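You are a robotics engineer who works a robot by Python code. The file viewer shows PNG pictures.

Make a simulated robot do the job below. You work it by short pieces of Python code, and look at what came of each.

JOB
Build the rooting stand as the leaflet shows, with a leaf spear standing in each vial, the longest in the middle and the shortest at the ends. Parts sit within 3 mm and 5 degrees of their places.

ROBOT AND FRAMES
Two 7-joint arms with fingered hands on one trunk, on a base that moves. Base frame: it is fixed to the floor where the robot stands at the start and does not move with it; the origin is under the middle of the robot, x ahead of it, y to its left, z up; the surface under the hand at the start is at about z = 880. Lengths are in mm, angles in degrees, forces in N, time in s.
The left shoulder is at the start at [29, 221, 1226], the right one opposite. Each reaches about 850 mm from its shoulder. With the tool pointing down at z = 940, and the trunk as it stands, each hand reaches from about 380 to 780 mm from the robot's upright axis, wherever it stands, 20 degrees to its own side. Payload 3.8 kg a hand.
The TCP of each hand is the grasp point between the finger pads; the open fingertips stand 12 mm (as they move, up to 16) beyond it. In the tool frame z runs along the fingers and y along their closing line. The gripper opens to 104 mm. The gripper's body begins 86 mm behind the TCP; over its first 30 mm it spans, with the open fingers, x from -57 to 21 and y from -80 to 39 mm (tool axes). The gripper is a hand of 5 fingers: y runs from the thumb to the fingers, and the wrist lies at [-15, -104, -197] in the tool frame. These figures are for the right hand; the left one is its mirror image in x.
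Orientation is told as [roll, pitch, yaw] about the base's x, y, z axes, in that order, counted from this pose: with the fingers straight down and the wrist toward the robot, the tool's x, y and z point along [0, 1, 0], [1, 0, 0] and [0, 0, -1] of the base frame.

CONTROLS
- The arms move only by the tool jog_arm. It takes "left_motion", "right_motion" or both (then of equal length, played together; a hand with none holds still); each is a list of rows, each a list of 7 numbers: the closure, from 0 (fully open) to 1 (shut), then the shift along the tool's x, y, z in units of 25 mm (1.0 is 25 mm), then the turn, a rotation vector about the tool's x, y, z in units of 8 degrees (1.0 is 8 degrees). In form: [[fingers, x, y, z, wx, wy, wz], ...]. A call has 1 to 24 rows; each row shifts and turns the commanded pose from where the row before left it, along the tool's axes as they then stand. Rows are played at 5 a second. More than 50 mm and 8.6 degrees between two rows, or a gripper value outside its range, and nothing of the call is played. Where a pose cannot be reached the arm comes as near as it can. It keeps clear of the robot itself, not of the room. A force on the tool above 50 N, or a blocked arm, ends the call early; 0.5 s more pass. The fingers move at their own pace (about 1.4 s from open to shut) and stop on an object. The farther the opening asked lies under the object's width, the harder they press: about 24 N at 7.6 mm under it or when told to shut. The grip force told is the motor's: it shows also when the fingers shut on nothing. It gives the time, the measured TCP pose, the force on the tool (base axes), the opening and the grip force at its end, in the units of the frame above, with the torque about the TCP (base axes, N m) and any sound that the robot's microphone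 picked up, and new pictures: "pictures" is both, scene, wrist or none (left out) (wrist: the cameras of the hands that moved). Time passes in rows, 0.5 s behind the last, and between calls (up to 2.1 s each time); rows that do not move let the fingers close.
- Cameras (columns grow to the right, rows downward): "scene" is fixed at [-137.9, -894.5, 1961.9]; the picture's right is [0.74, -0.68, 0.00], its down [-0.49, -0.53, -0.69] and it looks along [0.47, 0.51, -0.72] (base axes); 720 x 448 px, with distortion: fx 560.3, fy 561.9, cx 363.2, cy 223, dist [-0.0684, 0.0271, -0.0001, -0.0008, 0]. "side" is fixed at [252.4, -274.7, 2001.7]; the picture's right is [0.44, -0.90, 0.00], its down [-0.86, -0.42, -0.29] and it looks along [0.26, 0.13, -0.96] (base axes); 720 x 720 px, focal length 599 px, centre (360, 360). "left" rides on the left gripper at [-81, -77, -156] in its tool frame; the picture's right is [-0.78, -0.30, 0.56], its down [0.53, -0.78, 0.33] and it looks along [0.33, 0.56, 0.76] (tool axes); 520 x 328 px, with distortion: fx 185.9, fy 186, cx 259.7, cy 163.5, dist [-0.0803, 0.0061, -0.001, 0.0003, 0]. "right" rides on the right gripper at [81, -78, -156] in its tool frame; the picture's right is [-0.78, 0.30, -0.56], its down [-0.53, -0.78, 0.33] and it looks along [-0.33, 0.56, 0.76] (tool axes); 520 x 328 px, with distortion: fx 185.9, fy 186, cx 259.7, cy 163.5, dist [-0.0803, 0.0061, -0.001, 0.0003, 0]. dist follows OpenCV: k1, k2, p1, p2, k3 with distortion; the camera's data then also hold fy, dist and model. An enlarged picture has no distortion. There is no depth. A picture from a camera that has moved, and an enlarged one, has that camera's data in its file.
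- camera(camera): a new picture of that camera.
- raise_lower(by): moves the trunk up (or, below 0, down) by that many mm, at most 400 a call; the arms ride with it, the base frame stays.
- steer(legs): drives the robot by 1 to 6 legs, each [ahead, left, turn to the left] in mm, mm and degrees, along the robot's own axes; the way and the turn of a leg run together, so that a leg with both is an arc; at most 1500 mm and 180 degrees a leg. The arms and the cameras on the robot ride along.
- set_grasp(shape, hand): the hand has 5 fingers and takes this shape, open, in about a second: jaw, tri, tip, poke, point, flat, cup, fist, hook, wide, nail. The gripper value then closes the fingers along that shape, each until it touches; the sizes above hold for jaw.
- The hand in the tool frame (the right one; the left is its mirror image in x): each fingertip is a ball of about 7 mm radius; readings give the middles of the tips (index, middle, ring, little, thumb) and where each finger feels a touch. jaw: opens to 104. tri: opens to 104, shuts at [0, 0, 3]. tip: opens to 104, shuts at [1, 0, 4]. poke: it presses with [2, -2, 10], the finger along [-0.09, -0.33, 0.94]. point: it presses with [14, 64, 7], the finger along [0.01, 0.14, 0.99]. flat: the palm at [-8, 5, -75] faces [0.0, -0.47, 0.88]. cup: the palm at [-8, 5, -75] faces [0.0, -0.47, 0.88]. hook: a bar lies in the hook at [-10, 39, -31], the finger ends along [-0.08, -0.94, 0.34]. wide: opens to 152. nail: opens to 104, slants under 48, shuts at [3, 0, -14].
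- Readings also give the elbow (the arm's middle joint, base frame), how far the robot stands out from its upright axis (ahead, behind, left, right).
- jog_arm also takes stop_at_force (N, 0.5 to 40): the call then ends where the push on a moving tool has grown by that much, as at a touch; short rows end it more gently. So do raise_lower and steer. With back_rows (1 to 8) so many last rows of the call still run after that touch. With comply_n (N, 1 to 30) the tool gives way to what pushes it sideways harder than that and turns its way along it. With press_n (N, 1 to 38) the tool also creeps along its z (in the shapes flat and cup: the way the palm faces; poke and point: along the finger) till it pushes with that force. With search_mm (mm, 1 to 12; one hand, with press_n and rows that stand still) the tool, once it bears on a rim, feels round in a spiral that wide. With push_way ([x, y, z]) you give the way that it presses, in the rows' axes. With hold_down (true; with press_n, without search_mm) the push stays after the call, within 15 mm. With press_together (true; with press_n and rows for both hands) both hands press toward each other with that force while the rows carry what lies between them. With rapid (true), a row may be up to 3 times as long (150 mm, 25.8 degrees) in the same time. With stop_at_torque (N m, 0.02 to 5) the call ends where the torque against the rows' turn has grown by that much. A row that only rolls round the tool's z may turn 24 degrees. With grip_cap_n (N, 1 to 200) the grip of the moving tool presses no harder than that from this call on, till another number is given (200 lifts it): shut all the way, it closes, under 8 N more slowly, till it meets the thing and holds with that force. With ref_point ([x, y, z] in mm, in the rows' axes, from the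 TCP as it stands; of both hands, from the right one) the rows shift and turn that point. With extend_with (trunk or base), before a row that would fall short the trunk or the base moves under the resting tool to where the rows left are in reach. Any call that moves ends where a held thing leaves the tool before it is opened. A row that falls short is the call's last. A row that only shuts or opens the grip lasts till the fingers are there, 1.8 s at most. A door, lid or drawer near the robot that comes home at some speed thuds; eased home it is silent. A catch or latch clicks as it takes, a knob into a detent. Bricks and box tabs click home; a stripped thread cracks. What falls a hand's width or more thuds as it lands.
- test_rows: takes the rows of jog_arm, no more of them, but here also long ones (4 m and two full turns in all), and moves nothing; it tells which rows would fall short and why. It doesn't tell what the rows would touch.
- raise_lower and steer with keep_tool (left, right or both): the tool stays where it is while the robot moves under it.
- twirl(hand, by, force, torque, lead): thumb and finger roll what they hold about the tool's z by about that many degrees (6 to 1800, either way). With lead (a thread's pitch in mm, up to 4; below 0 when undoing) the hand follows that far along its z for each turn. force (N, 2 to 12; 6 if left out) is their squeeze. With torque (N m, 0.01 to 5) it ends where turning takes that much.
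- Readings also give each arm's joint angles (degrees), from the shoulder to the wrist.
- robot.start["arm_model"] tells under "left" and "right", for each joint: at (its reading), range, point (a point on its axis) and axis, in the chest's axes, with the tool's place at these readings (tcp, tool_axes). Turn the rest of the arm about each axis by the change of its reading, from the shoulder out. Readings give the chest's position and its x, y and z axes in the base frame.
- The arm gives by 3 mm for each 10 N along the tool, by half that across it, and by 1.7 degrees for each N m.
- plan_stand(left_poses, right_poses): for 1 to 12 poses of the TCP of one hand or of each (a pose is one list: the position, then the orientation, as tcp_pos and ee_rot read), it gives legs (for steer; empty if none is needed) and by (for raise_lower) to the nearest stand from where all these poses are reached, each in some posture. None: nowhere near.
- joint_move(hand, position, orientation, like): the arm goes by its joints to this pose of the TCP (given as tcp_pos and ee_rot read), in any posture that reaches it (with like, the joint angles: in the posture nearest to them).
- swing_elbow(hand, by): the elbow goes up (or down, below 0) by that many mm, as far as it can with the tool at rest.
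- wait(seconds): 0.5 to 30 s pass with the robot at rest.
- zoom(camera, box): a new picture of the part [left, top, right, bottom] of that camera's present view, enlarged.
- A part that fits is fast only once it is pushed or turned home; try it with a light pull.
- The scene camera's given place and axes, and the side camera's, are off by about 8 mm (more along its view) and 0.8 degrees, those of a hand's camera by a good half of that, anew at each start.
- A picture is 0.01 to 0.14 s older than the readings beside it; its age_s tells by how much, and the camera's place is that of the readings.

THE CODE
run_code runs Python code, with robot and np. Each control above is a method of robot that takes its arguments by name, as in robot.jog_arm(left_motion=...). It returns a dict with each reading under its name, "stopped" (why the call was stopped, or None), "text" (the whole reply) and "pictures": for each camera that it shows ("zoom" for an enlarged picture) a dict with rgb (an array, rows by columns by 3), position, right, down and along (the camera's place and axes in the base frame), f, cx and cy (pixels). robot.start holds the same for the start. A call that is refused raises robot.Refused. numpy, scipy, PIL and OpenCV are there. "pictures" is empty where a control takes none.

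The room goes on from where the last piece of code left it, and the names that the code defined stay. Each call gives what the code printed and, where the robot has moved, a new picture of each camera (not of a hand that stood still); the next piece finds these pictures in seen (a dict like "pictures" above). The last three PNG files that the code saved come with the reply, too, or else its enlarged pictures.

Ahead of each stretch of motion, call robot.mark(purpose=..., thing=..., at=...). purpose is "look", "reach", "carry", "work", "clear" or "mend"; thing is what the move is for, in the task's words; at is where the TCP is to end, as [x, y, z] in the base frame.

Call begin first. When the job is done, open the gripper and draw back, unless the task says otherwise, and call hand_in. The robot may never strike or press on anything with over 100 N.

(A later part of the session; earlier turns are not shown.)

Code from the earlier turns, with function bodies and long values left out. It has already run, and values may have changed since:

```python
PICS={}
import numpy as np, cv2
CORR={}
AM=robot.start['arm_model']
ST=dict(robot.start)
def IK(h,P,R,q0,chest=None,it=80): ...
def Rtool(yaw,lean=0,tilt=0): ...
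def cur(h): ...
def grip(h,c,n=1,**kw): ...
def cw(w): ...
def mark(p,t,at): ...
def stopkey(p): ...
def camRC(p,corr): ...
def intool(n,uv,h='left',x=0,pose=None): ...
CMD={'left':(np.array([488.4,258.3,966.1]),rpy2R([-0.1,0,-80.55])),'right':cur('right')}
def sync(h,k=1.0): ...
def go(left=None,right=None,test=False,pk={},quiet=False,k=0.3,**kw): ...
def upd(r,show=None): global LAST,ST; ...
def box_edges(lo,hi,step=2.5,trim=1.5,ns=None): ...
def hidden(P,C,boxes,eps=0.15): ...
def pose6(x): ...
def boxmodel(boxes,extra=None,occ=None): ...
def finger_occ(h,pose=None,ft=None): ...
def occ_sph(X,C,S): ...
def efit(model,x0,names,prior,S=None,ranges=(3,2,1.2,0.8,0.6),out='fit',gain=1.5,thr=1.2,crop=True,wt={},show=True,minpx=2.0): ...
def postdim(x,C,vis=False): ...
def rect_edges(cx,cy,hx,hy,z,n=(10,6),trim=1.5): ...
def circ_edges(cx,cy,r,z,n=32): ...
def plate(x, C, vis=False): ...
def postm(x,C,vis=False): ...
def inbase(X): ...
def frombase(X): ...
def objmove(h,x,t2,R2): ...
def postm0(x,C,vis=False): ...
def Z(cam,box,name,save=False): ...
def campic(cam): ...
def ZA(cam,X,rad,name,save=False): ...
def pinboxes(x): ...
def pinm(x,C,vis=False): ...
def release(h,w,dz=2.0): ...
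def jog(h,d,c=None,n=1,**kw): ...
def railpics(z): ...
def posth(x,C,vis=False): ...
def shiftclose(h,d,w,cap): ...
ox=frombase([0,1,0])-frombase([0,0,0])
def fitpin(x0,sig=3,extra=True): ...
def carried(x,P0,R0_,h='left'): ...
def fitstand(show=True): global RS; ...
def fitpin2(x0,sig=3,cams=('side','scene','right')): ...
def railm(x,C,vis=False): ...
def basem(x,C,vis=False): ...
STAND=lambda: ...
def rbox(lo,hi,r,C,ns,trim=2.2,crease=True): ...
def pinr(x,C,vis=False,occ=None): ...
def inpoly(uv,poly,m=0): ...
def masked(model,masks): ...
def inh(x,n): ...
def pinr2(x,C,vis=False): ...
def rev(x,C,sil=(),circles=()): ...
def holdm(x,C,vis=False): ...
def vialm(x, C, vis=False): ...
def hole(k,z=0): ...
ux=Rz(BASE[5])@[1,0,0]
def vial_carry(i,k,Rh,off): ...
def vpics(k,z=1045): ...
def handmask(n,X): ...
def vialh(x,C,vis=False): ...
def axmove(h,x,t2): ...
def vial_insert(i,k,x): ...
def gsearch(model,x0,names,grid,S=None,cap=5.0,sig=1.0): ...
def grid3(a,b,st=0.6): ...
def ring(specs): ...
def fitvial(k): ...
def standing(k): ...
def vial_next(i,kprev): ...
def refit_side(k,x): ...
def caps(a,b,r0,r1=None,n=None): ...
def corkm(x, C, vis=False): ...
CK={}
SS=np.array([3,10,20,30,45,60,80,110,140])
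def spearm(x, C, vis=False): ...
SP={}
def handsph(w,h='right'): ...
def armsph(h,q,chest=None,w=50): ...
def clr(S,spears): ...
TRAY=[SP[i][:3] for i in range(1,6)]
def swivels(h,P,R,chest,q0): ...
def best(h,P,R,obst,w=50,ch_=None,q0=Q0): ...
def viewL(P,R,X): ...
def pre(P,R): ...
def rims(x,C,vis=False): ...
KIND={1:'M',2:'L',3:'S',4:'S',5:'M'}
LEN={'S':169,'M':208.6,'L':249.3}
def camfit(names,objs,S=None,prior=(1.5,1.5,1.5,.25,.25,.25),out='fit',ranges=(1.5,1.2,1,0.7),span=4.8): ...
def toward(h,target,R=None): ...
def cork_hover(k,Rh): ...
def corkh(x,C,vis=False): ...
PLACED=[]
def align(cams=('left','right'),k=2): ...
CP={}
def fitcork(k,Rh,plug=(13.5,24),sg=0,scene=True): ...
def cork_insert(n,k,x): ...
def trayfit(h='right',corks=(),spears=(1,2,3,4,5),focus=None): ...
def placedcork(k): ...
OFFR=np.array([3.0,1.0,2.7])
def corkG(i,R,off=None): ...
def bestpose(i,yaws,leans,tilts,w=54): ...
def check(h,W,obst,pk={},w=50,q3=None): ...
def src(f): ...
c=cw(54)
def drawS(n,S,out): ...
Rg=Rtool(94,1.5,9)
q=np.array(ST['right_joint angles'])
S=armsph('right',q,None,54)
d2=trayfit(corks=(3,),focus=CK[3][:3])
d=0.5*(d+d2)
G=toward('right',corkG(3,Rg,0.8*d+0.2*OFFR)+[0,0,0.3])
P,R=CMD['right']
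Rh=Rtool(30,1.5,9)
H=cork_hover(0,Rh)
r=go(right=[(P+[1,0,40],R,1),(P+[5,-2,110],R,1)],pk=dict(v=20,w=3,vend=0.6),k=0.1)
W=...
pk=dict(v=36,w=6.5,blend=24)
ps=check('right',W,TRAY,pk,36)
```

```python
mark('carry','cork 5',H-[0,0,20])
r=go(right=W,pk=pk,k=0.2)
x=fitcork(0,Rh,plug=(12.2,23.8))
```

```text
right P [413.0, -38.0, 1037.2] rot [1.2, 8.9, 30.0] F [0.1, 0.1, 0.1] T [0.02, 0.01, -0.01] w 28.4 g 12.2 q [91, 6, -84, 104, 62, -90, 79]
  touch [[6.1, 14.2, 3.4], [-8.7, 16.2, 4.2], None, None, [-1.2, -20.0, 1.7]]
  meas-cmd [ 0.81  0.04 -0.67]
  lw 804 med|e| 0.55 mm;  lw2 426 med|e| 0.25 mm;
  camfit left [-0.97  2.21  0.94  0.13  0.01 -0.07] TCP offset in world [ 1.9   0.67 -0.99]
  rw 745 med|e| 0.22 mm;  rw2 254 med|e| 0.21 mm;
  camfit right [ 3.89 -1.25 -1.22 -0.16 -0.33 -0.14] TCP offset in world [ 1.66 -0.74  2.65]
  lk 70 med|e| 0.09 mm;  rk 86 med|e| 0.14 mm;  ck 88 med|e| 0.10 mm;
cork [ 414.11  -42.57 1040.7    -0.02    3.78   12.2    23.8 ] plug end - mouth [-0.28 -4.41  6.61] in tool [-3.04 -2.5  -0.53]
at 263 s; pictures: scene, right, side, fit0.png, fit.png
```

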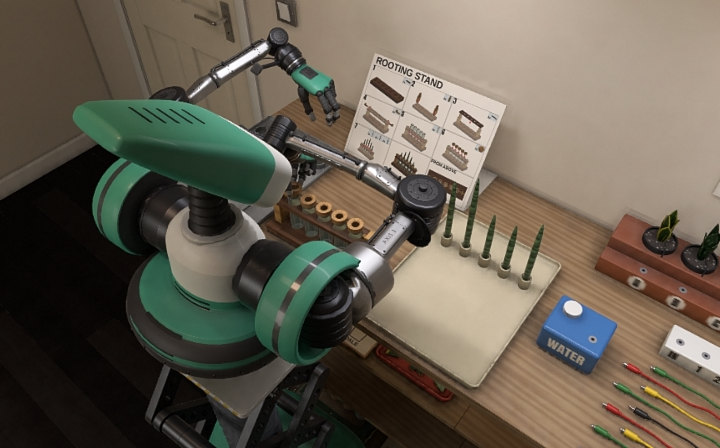

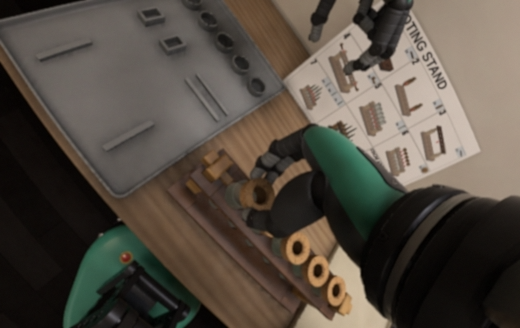

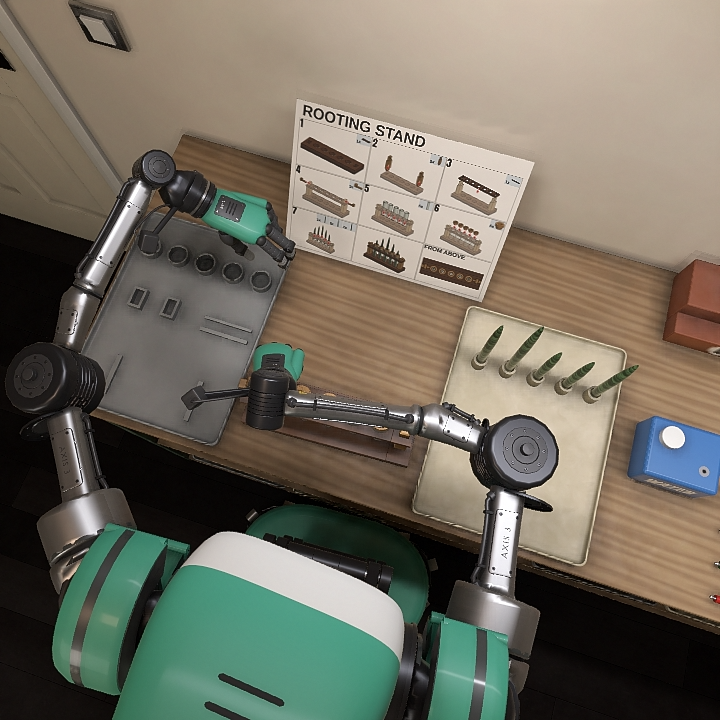

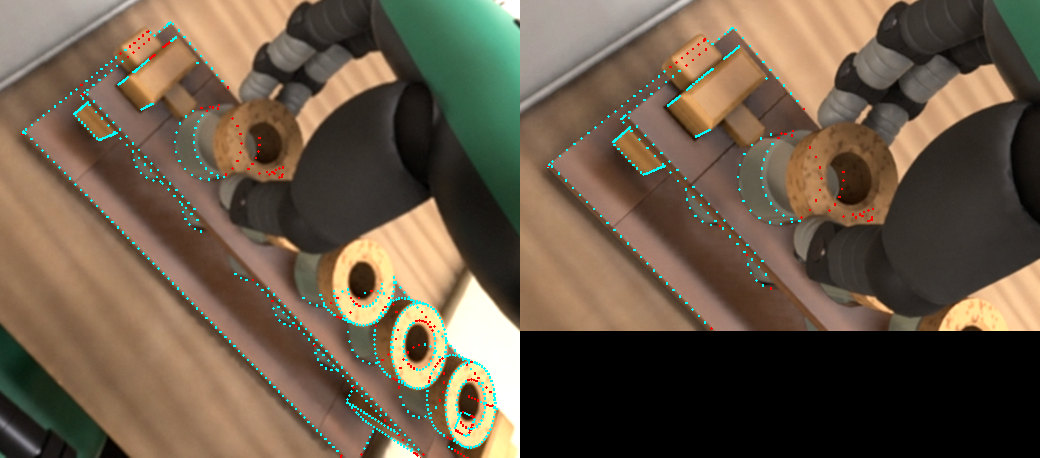

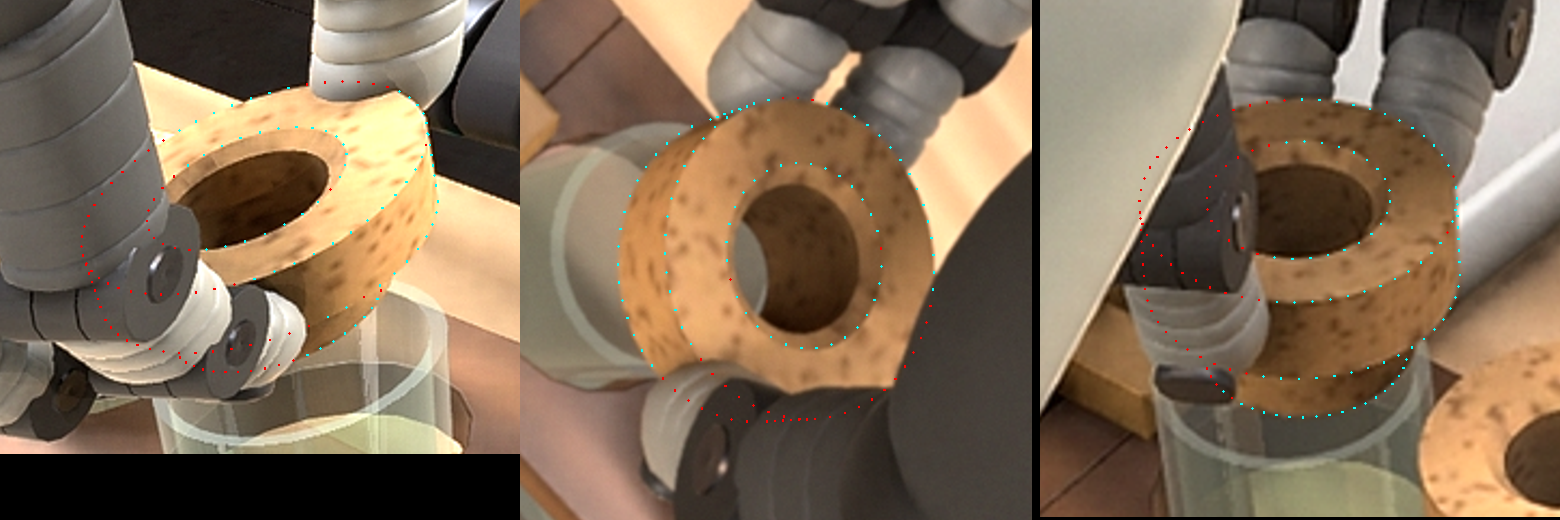

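```python
v=cork_insert(5,0,x)
```

```text
right P [412.3, -32.3, 1018.4] rot [-0.2, 5.9, 29.8] F [-0.4, -0.5, 5.6] T [0.01, 0.02, -0.03] w 27.9 g 12.0 q [91, 4, -87, 104, 57, -89, 81]
  touch [[5.8, 13.1, 5.6], [-8.0, 15.1, 4.6], None, None, [-1.6, -21.5, 1.6]]
  meas-cmd [1.06 1.33 1.92]
expected seated z 1018.4459321797548
  lw 814 med|e| 0.56 mm;  lw2 468 med|e| 0.24 mm;
  camfit left [-0.38  1.89 -0.1   0.08 -0.03 -0.05] TCP offset in world [ 1.01  1.26 -0.54]
  lk 65 med|e| 0.07 mm;  ck 87 med|e| 0.09 mm;
cork now [ 412.27  -36.34 1021.73   -0.51   -0.11] top over the rim 11.628902610748582
at 265 s; pictures: scene, right, side, fit.png
```

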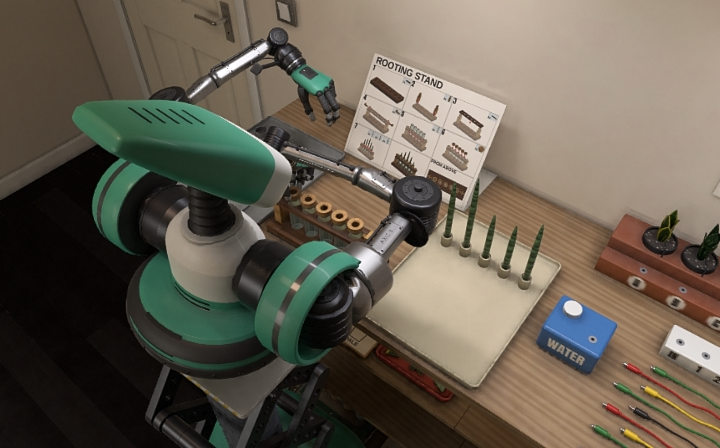

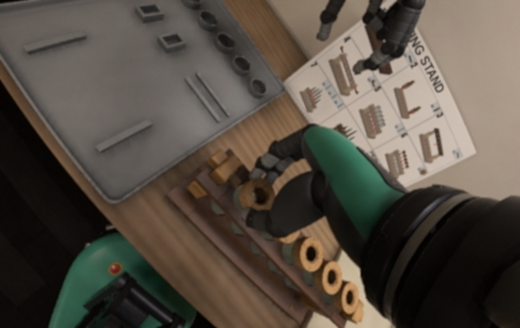

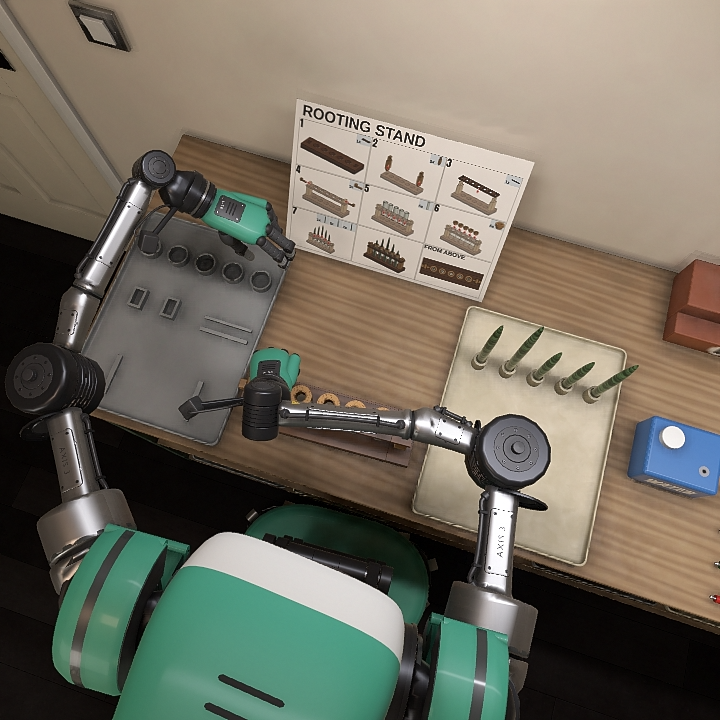

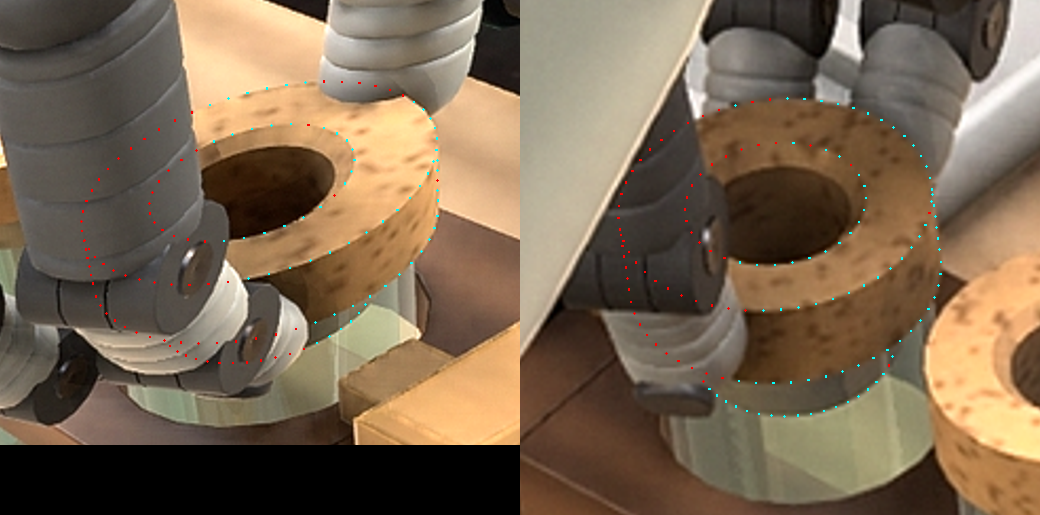

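```python
PLACED.append(0); CP[0]=np.r_[v[:3],0,0,CK[1][5:]]
print(SS, {i:SP[i] for i in SP}, LEN, KIND); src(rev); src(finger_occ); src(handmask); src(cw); print(ST['right_fingertips'])
Z('side',[290,195,490,300],'lf',True)
ZA('scene',[678,-440,1000],170,'s1'); ZA('side',[678,-440,1000],170,'s2')
for i in range(1,6):
    X=SP[i][:3]-[0,0,SP[i][5]/2]; ZA('scene',X,SP[i][5]*0.6,'s1'); ZA('side',X,SP[i][5]*0.5,'s2')
    y=efit(spearm,SP[i],['s1','s2'],[2,2,2,2,2]+[0]*(len(SP[i])-5),ranges=(2,1.2,.8,.5),out='fit' if i==2 else None); print(i,y[:5],y[:5]-SP[i][:5])
```

```text
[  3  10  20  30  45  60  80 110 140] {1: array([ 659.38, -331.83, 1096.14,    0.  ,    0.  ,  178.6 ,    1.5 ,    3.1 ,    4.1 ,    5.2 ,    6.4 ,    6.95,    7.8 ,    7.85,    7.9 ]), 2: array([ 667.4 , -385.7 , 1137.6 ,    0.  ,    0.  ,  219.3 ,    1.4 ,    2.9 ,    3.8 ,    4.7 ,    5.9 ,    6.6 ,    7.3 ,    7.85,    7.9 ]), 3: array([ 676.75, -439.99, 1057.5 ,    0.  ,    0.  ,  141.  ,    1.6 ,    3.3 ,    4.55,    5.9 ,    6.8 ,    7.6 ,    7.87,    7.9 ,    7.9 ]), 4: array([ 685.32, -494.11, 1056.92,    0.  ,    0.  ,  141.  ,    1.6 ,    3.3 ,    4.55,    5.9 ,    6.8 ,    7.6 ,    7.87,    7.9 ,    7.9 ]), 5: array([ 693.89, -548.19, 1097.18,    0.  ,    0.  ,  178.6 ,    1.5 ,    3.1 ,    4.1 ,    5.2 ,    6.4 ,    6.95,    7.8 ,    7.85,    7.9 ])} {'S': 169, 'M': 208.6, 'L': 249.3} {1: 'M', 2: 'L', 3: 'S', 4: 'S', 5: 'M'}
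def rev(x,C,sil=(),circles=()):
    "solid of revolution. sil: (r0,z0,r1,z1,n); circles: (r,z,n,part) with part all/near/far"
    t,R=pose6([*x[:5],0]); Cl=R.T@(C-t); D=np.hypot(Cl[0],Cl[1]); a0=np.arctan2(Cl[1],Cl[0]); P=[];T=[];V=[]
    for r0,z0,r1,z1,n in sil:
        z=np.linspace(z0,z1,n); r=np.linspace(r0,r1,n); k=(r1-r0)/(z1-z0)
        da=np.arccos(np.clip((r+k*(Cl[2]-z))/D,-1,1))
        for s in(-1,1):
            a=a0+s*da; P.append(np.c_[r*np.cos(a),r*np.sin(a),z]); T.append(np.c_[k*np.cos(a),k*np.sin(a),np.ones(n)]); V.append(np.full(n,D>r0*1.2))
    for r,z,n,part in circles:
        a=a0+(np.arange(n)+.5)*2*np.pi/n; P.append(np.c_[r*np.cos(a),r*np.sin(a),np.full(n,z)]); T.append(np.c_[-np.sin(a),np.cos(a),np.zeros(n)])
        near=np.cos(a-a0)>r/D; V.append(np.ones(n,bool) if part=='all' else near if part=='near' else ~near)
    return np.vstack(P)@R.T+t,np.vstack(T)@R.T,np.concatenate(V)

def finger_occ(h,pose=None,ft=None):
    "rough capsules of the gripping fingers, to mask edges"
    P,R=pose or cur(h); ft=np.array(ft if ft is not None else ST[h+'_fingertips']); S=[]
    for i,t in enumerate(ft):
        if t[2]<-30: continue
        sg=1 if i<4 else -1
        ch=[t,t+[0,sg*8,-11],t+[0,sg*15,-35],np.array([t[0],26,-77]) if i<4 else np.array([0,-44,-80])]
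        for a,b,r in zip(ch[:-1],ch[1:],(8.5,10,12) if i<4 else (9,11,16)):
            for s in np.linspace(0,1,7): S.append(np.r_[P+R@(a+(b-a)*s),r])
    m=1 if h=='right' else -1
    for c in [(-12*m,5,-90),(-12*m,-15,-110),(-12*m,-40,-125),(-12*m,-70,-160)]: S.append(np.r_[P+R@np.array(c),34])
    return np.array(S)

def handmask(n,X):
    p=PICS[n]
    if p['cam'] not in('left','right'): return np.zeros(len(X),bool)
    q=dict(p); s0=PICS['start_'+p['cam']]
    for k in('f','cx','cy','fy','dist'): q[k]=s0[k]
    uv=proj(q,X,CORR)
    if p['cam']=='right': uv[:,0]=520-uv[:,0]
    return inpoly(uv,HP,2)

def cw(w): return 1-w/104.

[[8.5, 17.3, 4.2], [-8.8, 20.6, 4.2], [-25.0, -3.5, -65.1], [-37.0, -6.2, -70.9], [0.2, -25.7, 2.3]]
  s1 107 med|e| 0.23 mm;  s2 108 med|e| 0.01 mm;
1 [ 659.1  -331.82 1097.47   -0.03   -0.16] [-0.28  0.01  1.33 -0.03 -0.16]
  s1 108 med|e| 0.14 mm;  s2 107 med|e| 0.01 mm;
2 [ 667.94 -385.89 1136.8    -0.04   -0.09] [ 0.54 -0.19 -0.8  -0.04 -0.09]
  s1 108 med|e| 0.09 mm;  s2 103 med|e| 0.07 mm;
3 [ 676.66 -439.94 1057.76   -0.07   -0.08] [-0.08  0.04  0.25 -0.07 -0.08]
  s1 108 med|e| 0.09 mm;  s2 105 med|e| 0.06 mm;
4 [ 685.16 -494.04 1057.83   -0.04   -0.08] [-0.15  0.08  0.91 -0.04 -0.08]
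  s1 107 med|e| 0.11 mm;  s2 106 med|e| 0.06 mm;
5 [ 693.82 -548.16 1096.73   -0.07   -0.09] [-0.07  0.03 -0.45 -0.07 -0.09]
at 265 s; pictures: lf.png, fit.png
```

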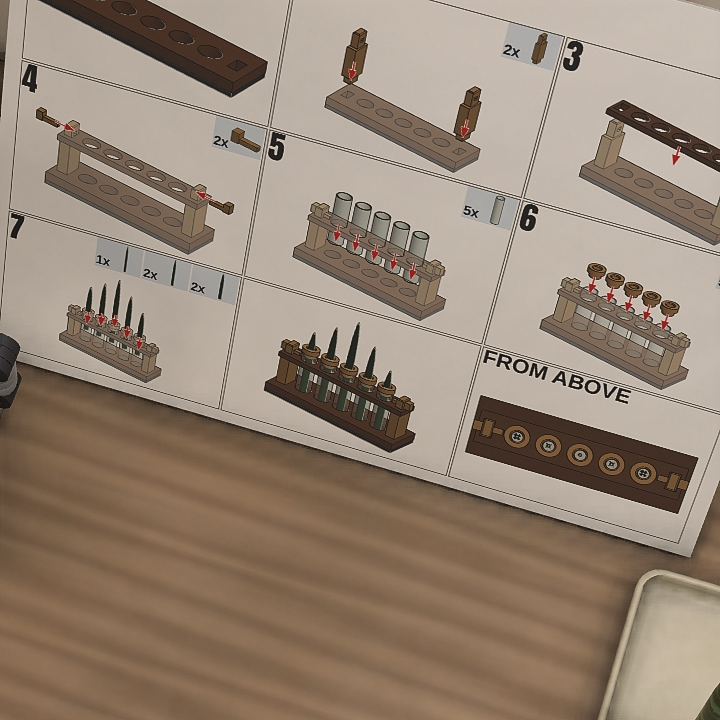

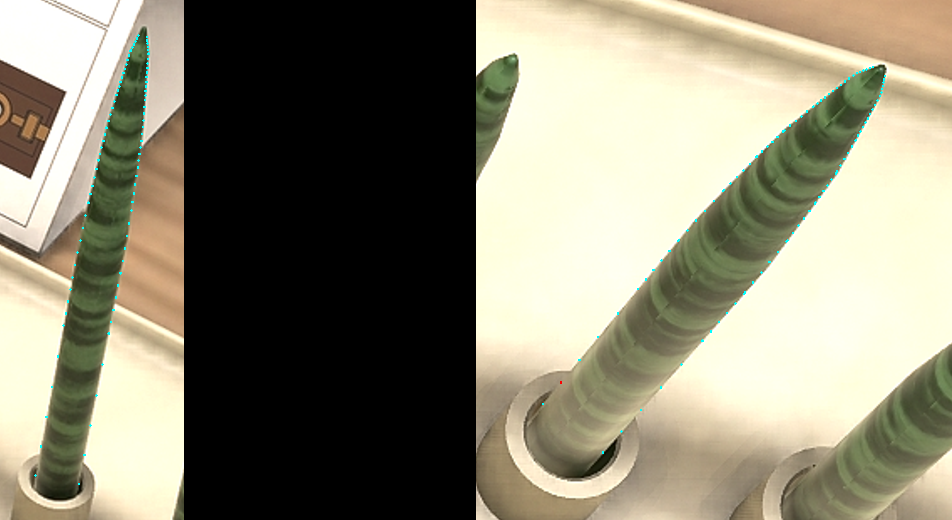

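```python
ORDER=[(3,0),(5,1),(4,4),(2,2),(1,3)]
DEP={'S':27,'M':36,'L':42}
FLOOR=896.
def spearG(i,R,off=None): return SP[i][:3]-[0,0,DEP[KIND[i]]]-R@[0,-1.0,3.4]-(OFFR if off is None else off)
def spearH(i,k,R,zb): return np.r_[CP[k][:2],zb+LEN[KIND[i]]-DEP[KIND[i]]]-R@[0,-1.0,3.4]-OFFR*[.7,.5,.7]
left=[1,2,3,4,5]; put=[]
qn=np.array([70,50,-70,100,60,-80,20.])
for i,k in ORDER:
    left.remove(i); print('spear',i,KIND[i],'->',k)
    for yaw in (0,10,20,30,40,50):
        R_=Rtool(yaw); qq,e,er,mg,el=IK('right',spearG(i,R_),R_,qn,it=50); S=armsph('right',qq,None,36); S[:,:3]+=OFFR
        s='  yaw %d pick q %s mg %d clr %s'%(yaw,qq.round().astype(int).tolist(),mg,clr(S,[SP[j][:3] for j in left]).round() if left else '')
        for zb in (1030,FLOOR):
            qq,e,er,mg,el=IK('right',spearH(i,k,R_,zb),R_,np.array([91,4,-87,104,57,-89,81.]),it=50); S=armsph('right',qq,None,36); S[:,:3]+=OFFR
            s+=' | mg %d q4 %d q6 %d'%(mg,qq[3],qq[5])
        if put: s+=' clr %s'%clr(S,put).round()
        print(s)
    put.append(np.r_[CP[k][:2],FLOOR+LEN[KIND[i]]])
print(AM['right']['range'])
```

```text
spear 3 S -> 0
  yaw 0 pick q [75, 66, -66, 108, 55, -75, 53] mg 36 clr [91. 30. 14. 50.] | mg 19 q4 93 q6 -92 | mg 16 q4 100 q6 -90
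  yaw 10 pick q [72, 68, -63, 107, 60, -70, 41] mg 37 clr [87. 29. 17. 54.] | mg 22 q4 97 q6 -89 | mg 20 q4 104 q6 -87
  yaw 20 pick q [70, 69, -60, 105, 67, -65, 28] mg 39 clr [82. 28. 22. 58.] | mg 26 q4 100 q6 -85 | mg 24 q4 107 q6 -84
  yaw 30 pick q [68, 69, -58, 102, 74, -63, 13] mg 42 clr [76. 23. 27. 60.] | mg 29 q4 103 q6 -82 | mg 28 q4 109 q6 -81
  yaw 40 pick q [67, 68, -57, 98, 82, -63, -1] mg 45 clr [70. 18. 33. 60.] | mg 32 q4 104 q6 -79 | mg 32 q4 111 q6 -77
  yaw 50 pick q [67, 66, -55, 94, 90, -65, -16] mg 49 clr [64. 13. 28. 59.] | mg 34 q4 105 q6 -76 | mg 32 q4 111 q6 -73
spear 5 M -> 1
  yaw 0 pick q [72, 76, -59, 100, 65, -70, 36] mg 43 clr [167. 106.  46.] | mg 21 q4 100 q6 -93 | mg 25 q4 109 q6 -89 clr [38.]
  yaw 10 pick q [70, 77, -57, 98, 72, -66, 23] mg 45 clr [182. 122.  43.] | mg 24 q4 103 q6 -90 | mg 28 q4 112 q6 -86 clr [39.]
  yaw 20 pick q [69, 77, -55, 95, 80, -64, 9] mg 48 clr [191. 135.  38.] | mg 27 q4 106 q6 -87 | mg 28 q4 115 q6 -83 clr [35.]
  yaw 30 pick q [68, 76, -53, 91, 88, -65, -6] mg 50 clr [186. 129.  34.] | mg 31 q4 108 q6 -83 | mg 26 q4 117 q6 -80 clr [30.]
  yaw 40 pick q [68, 74, -52, 87, 94, -67, -20] mg 47 clr [181. 123.  29.] | mg 34 q4 109 q6 -80 | mg 25 q4 118 q6 -77 clr [25.]
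  yaw 50 pick q [68, 71, -51, 81, 99, -72, -33] mg 43 clr [176. 117.  24.] | mg 34 q4 109 q6 -77 | mg 25 q4 118 q6 -73 clr [20.]
spear 4 S -> 4
  yaw 0 pick q [70, 72, -62, 105, 59, -70, 46] mg 38 clr [114.  65.] | mg 17 q4 126 q6 -93 | mg 10 q4 133 q6 -91 clr [152. 101.]
  yaw 10 pick q [68, 73, -59, 104, 65, -65, 33] mg 40 clr [128.  79.] | mg 15 q4 128 q6 -90 | mg 8 q4 135 q6 -88 clr [165. 114.]
  yaw 20 pick q [67, 74, -57, 101, 73, -62, 19] mg 42 clr [135.  78.] | mg 14 q4 129 q6 -87 | mg 6 q4 137 q6 -85 clr [163. 113.]
  yaw 30 pick q [66, 73, -56, 98, 81, -61, 4] mg 46 clr [129.  74.] | mg 13 q4 130 q6 -83 | mg 5 q4 138 q6 -80 clr [158. 108.]
  yaw 40 pick q [65, 72, -54, 94, 88, -62, -11] mg 50 clr [123.  68.] | mg 13 q4 130 q6 -80 | mg 6 q4 137 q6 -75 clr [153. 102.]
  yaw 50 pick q [65, 70, -52, 89, 95, -66, -25] mg 49 clr [118.  63.] | mg 14 q4 129 q6 -77 | mg 7 q4 136 q6 -70 clr [148.  96.]
spear 2 L -> 2
  yaw 0 pick q [92, 59, -76, 107, 61, -83, 59] mg 32 clr [46.] | mg 19 q4 105 q6 -95 | mg 25 q4 117 q6 -89 clr [92. 40. 82.]
  yaw 10 pick q [87, 61, -71, 107, 64, -78, 47] mg 36 clr [42.] | mg 22 q4 108 q6 -92 | mg 23 q4 120 q6 -86 clr [91. 39. 86.]
  yaw 20 pick q [84, 62, -66, 105, 69, -75, 34] mg 38 clr [38.] | mg 25 q4 110 q6 -89 | mg 21 q4 122 q6 -84 clr [86. 34. 90.]
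  yaw 30 pick q [82, 62, -63, 103, 75, -72, 21] mg 40 clr [32.] | mg 28 q4 112 q6 -86 | mg 19 q4 124 q6 -81 clr [82. 29. 87.]
  yaw 40 pick q [80, 62, -61, 100, 81, -71, 8] mg 43 clr [27.] | mg 31 q4 112 q6 -83 | mg 19 q4 124 q6 -77 clr [78. 24. 83.]
  yaw 50 pick q [79, 61, -59, 96, 88, -71, -6] mg 43 clr [22.] | mg 31 q4 112 q6 -80 | mg 19 q4 124 q6 -74 clr [75. 19. 79.]
spear 1 M -> 3
  yaw 0 pick q [90, 52, -79, 107, 56, -83, 67] mg 32 clr  | mg 21 q4 116 q6 -93 | mg 17 q4 126 q6 -89 clr [128.  78.  32.  28.]
  yaw 10 pick q [85, 54, -74, 107, 58, -78, 55] mg 36 clr  | mg 23 q4 119 q6 -91 | mg 14 q4 129 q6 -87 clr [127.  77.  36.  27.]
  yaw 20 pick q [82, 55, -70, 107, 62, -74, 42] mg 37 clr  | mg 22 q4 121 q6 -87 | mg 13 q4 130 q6 -84 clr [122.  71.  39.  25.]
  yaw 30 pick q [79, 56, -66, 105, 67, -70, 29] mg 39 clr  | mg 21 q4 122 q6 -84 | mg 11 q4 132 q6 -81 clr [116.  66.  35.  21.]
  yaw 40 pick q [77, 56, -64, 102, 74, -68, 16] mg 41 clr  | mg 21 q4 122 q6 -81 | mg 11 q4 132 q6 -77 clr [111.  60.  31.  15.]
  yaw 50 pick q [76, 56, -62, 99, 81, -68, 2] mg 45 clr  | mg 22 q4 121 q6 -78 | mg 12 q4 131 q6 -73 clr [107.  55.  27.  10.]
[[-66.0, 170.0], [-23.0, 147.0], [-147.0, 147.0], [2.0, 144.0], [-164.0, 164.0], [-115.0, 115.0], [-172.0, 172.0]]
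at 265 s; pictures: none, as the robot has not moved
```

```python
P,R=CMD['right']; i,k=ORDER[0]
Rg=Rtool(22); G=spearG(i,Rg,np.array([3,2,2.])); cs=cw(42)
def Wsp():
    P,R=CMD['right']
    return [(P+[0,0,48],R,c),([520,-260,1100],Rtool(26,0,3),cs),([590,-425,1105],Rg,cs),(G+[-8,-3,68],Rg,cs),(G+[0,0,45],Rg,cs),(G+[0,0,20],Rg,cs)]
pk=dict(v=32,w=6,blend=22)
ps=check('right',Wsp(),[SP[j][:3] for j in (1,2,4,5)],pk,44); check('right',Wsp(),[SP[3][:3]],pk,44)
mark('clear','cork 5',P+[0,0,48]); grip('right',cw(54))
mark('reach','short spear',G); r=go(right=Wsp(),pk=pk,k=0.2)
placedcork(0)
d=trayfit(corks=(),focus=SP[i][:3]-[0,0,30])
```

```text
check: 21 rows, joint margin 17, error 0.0, max q2 77, clearance [186, 205, 214, 219, 227, 205, 176, 147, 120, 96, 76, 65, 45, 33, 31, 21, 12, 27, 32, 31, 30]
check: 21 rows, joint margin 17, error 0.0, max q2 77, clearance [241, 264, 270, 270, 271, 276, 281, 251, 223, 195, 168, 142, 119, 101, 78, 55, 36, 32, 24, 18, 17]
right P [412.8, -31.8, 1018.4] rot [-0.3, 6.0, 29.8] F [0.13, 0.05, 0.15] T [0.02, 0.01, -0.01] w 53.9 g 0.0 q [91, 4, -87, 104, 57, -89, 81]
right P [674.1, -441.6, 1051.1] rot [0.0, 0.0, 21.9] F [0.4, 0.4, -0.4] T [0.0, -0.01, 0.02] w 42.3 g 0.1 q [83, 70, -72, 104, 73, -64, 26]
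  meas-cmd [-0.57  0.01 -0.8 ]
  ss 124 med|e| 0.06 mm;  cs 124 med|e| 0.09 mm;  lk 90 med|e| 0.38 mm;
cork in 0 [  1.31   0.53 113.59] [1022.15    0.26   -0.06]
  ra 141 med|e| 0.10 mm;  rb 154 med|e| 0.35 mm;  rc 324 med|e| 0.37 mm;
  camfit right [ 2.51 -4.42 -0.43 -0.14 -0.21  0.04] TCP offset in world [2.71 2.08 2.67]
at 272 s; pictures: scene, right, side, fit0.png, fit.png
```

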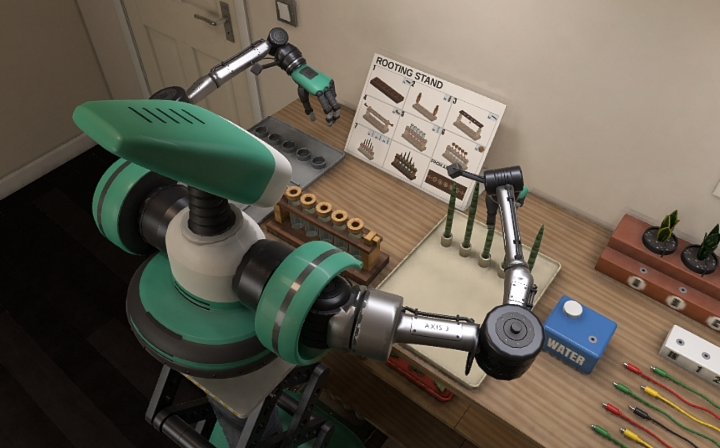

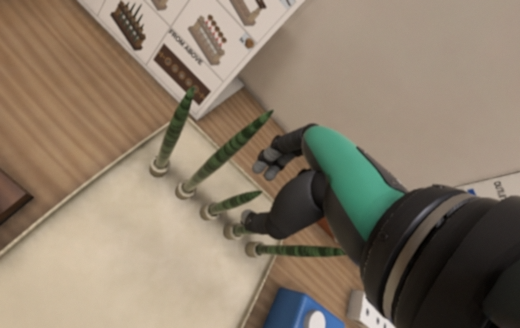

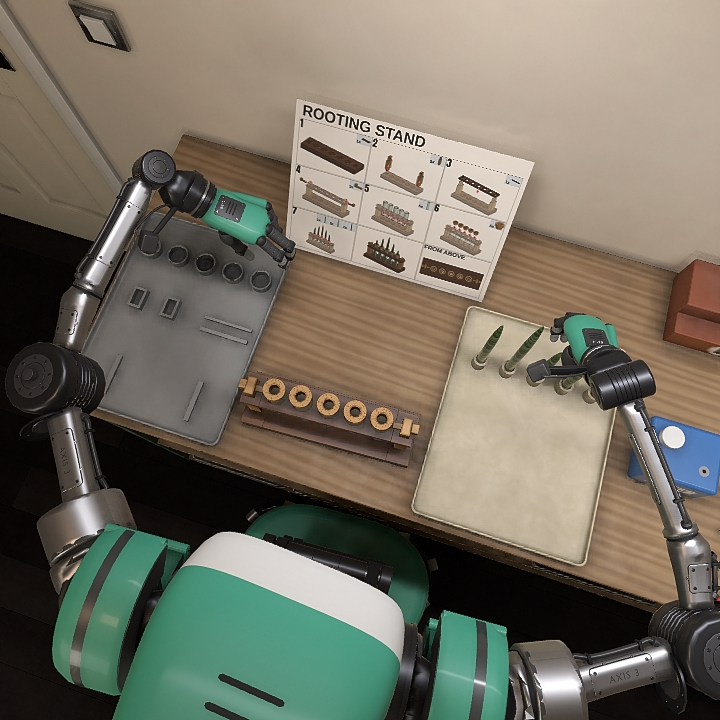

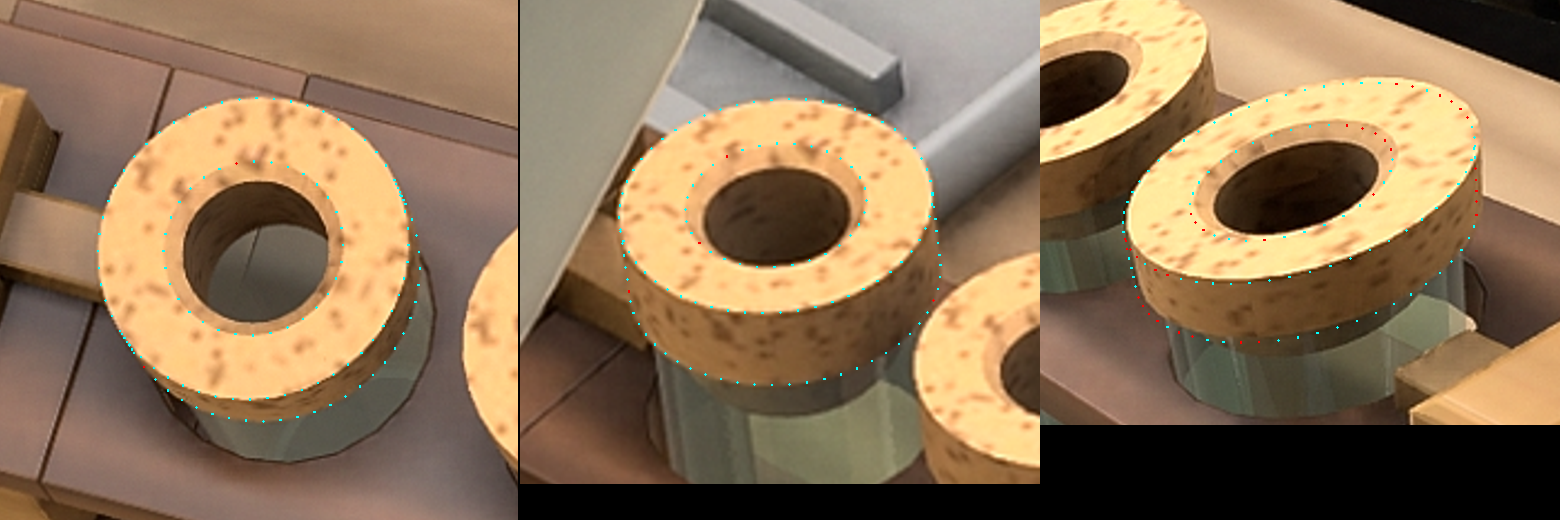

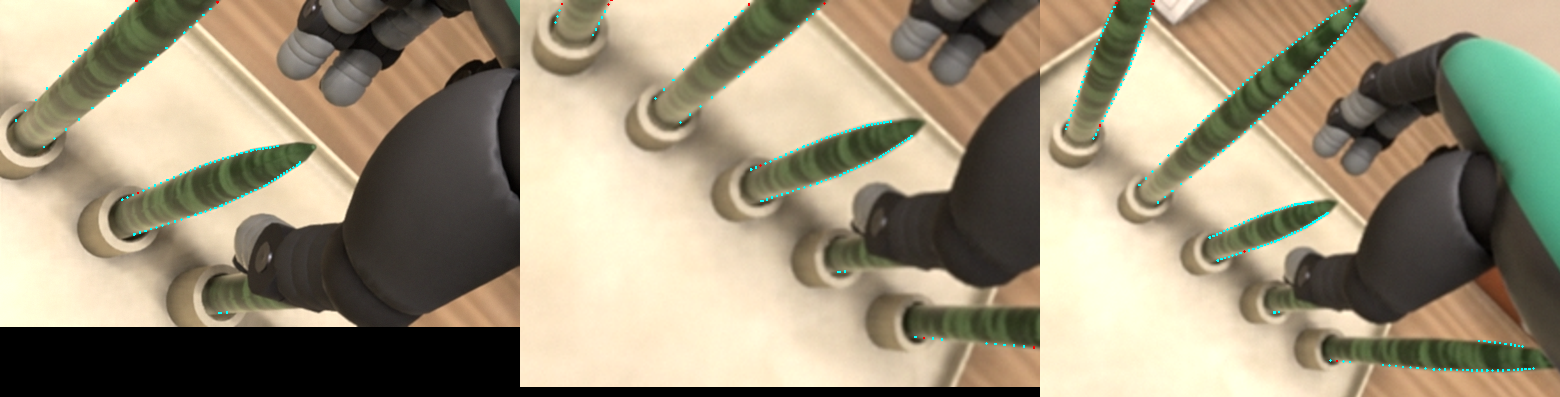

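```python
G=toward('right',spearG(i,Rg,0.7*d+0.3*OFFR)); print(G)
mark('reach','short spear',G)
r=go(right=[(G,Rg,cs)],pk=dict(v=9,w=3),k=0.0)
grip('right',1.0,grip_cap_n=8); print(ST['right_fingertips'])
ZA('right',SP[i][:3]-[0,0,40],60,'g6',True)
X=SP[i][:3]-[0,0,70]; ZA('scene',X,90,'s1',True); ZA('side',X,90,'s2',True)
```

```text
[ 675.33 -441.37 1031.87]
right P [675.5, -440.8, 1031.8] rot [0.0, 0.0, 21.9] F [0.4, 0.2, -0.6] T [-0.02, 0.0, -0.03] w 42.3 g 0.1 q [80, 71, -73, 104, 71, -61, 26]
  meas-cmd [ 0.17  0.57 -0.07]
right P [675.5, -440.9, 1031.8] rot [0.0, 0.0, 21.9] F [-0.07, 0.13, 0.04] T [0.02, 0.0, 0.0] w 4.0 g 5.7 q [80, 71, -73, 104, 71, -61, 26]
  touch [None, [-6.1, 4.0, 4.1], None, None, [2.1, -2.7, 2.8]]
[[7.2, 0.9, 3.1], [-9.4, 8.5, 2.9], [-24.7, -6.6, -59.9], [-35.9, -7.3, -65.1], [1.1, -9.2, 1.8]]
at 276 s; pictures: scene, right, side, g6.png, s1.png, s2.png
```

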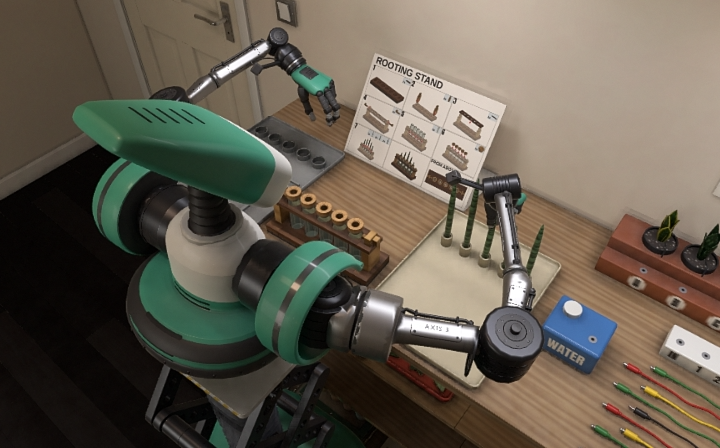

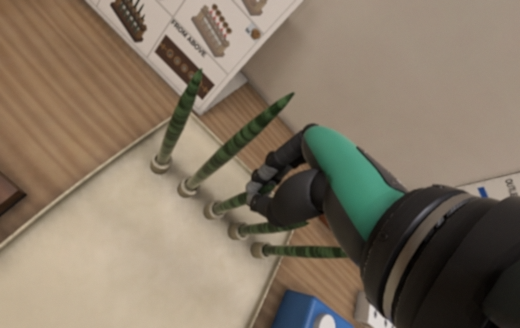

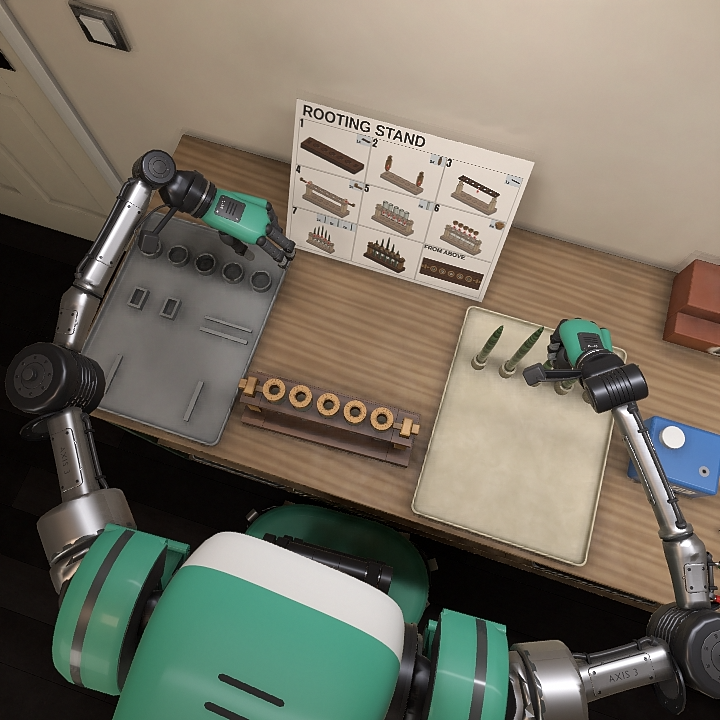

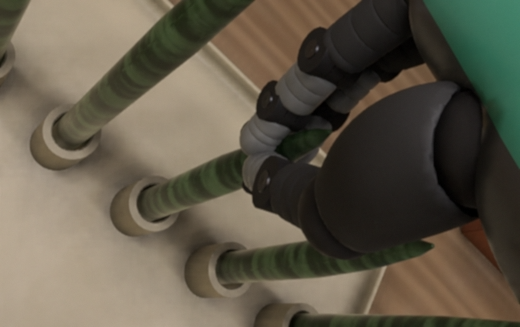

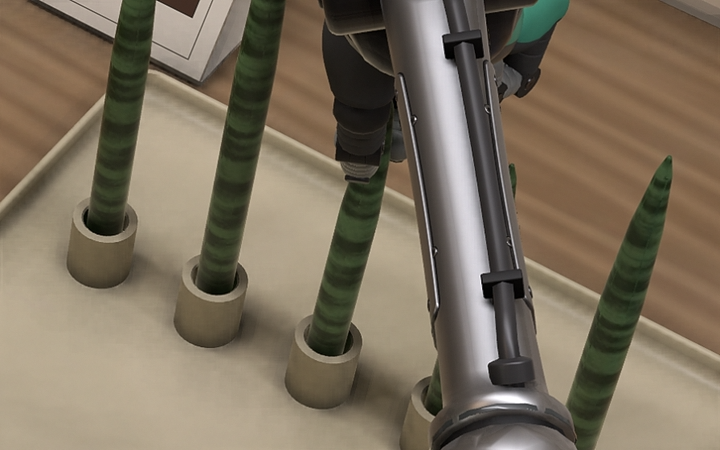

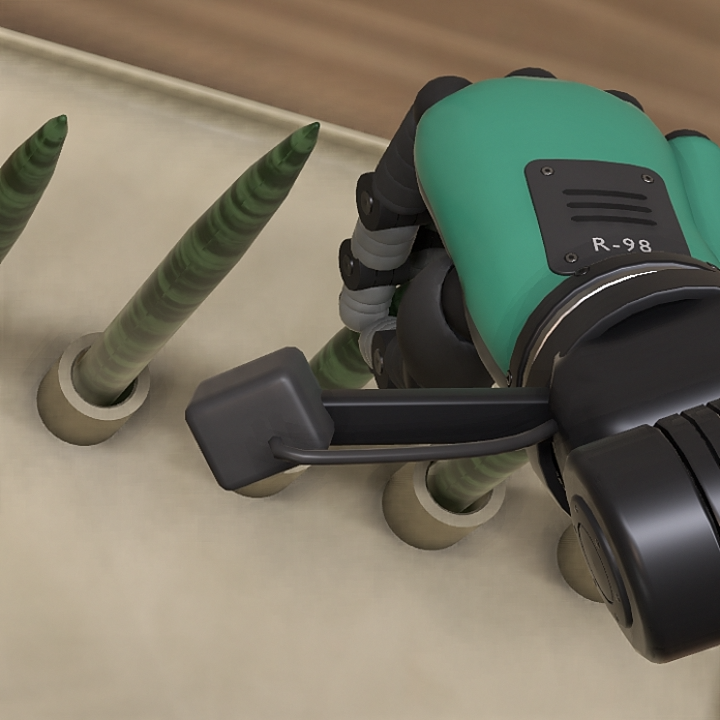

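```python
r=robot.wait(seconds=0.5); upd(r,['right']); print(ST['right_fingertips'])
P,R=cur('right'); ZA('right',P,30,'g7',True); ZA('scene',P,45,'s1',True)
try: ZA('left',P-[0,0,40],90,'l1',True)
except Exception as e: print(e)
X=SP[i][:3]-[0,0,70]; ZA('scene',X,90,'s3'); ZA('right',X,90,'r3'); camRC(PICS['r3'],CORR)
d3=trayfit(corks=(),spears=(1,2,4,5),focus=SP[i][:3]-[0,0,30])
ZA('right',X,90,'r3')
S=finger_occ('right',(P+d3,R))
y=efit(spearm,SP[i],['s3','r3'],[4,4,0.3,3,3]+[0]*(len(SP[i])-5),S=S,ranges=(3,2,1.2,.8,.5),out='fit1'); print(y[:5]-SP[i][:5]); t,Ro=pose6([*y[:5],0]); print('grip point in tool',R.T@(t+Ro@[0,0,-27]-P-d3))
```

```text
right P [675.5, -440.9, 1031.8] rot [0.0, 0.0, 21.9] F [-0.08, 0.04, -0.31] T [0.0, -0.03, -0.01] w 2.0 g 6.1 q [80, 71, -73, 104, 71, -61, 26]
  touch [[1.8, -1.4, 3.9], [-5.6, 2.9, 3.3], None, None, [1.2, -3.0, 1.8]]
[[8.7, 0.1, 3.1], [-10.7, 6.7, 3.4], [-24.0, -7.2, -63.6], [-36.0, -7.7, -68.4], [1.1, -9.2, 1.8]]
  ra 39 med|e| 0.13 mm;  rb 54 med|e| 0.32 mm;  rc 200 med|e| 0.19 mm;
  camfit right [ 5.75 -6.9  -1.62 -0.79 -0.7  -0.01] TCP offset in world [2.74 1.46 4.83]
  s3 65 med|e| 0.10 mm;  r3 52 med|e| 0.15 mm;
[-0.39 -0.52 -0.01 -0.01 -1.  ]
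grip point in tool [-0.46 -1.71  6.14]
at 276 s; pictures: scene, side, l1.png, fit.png, fit1.png
```

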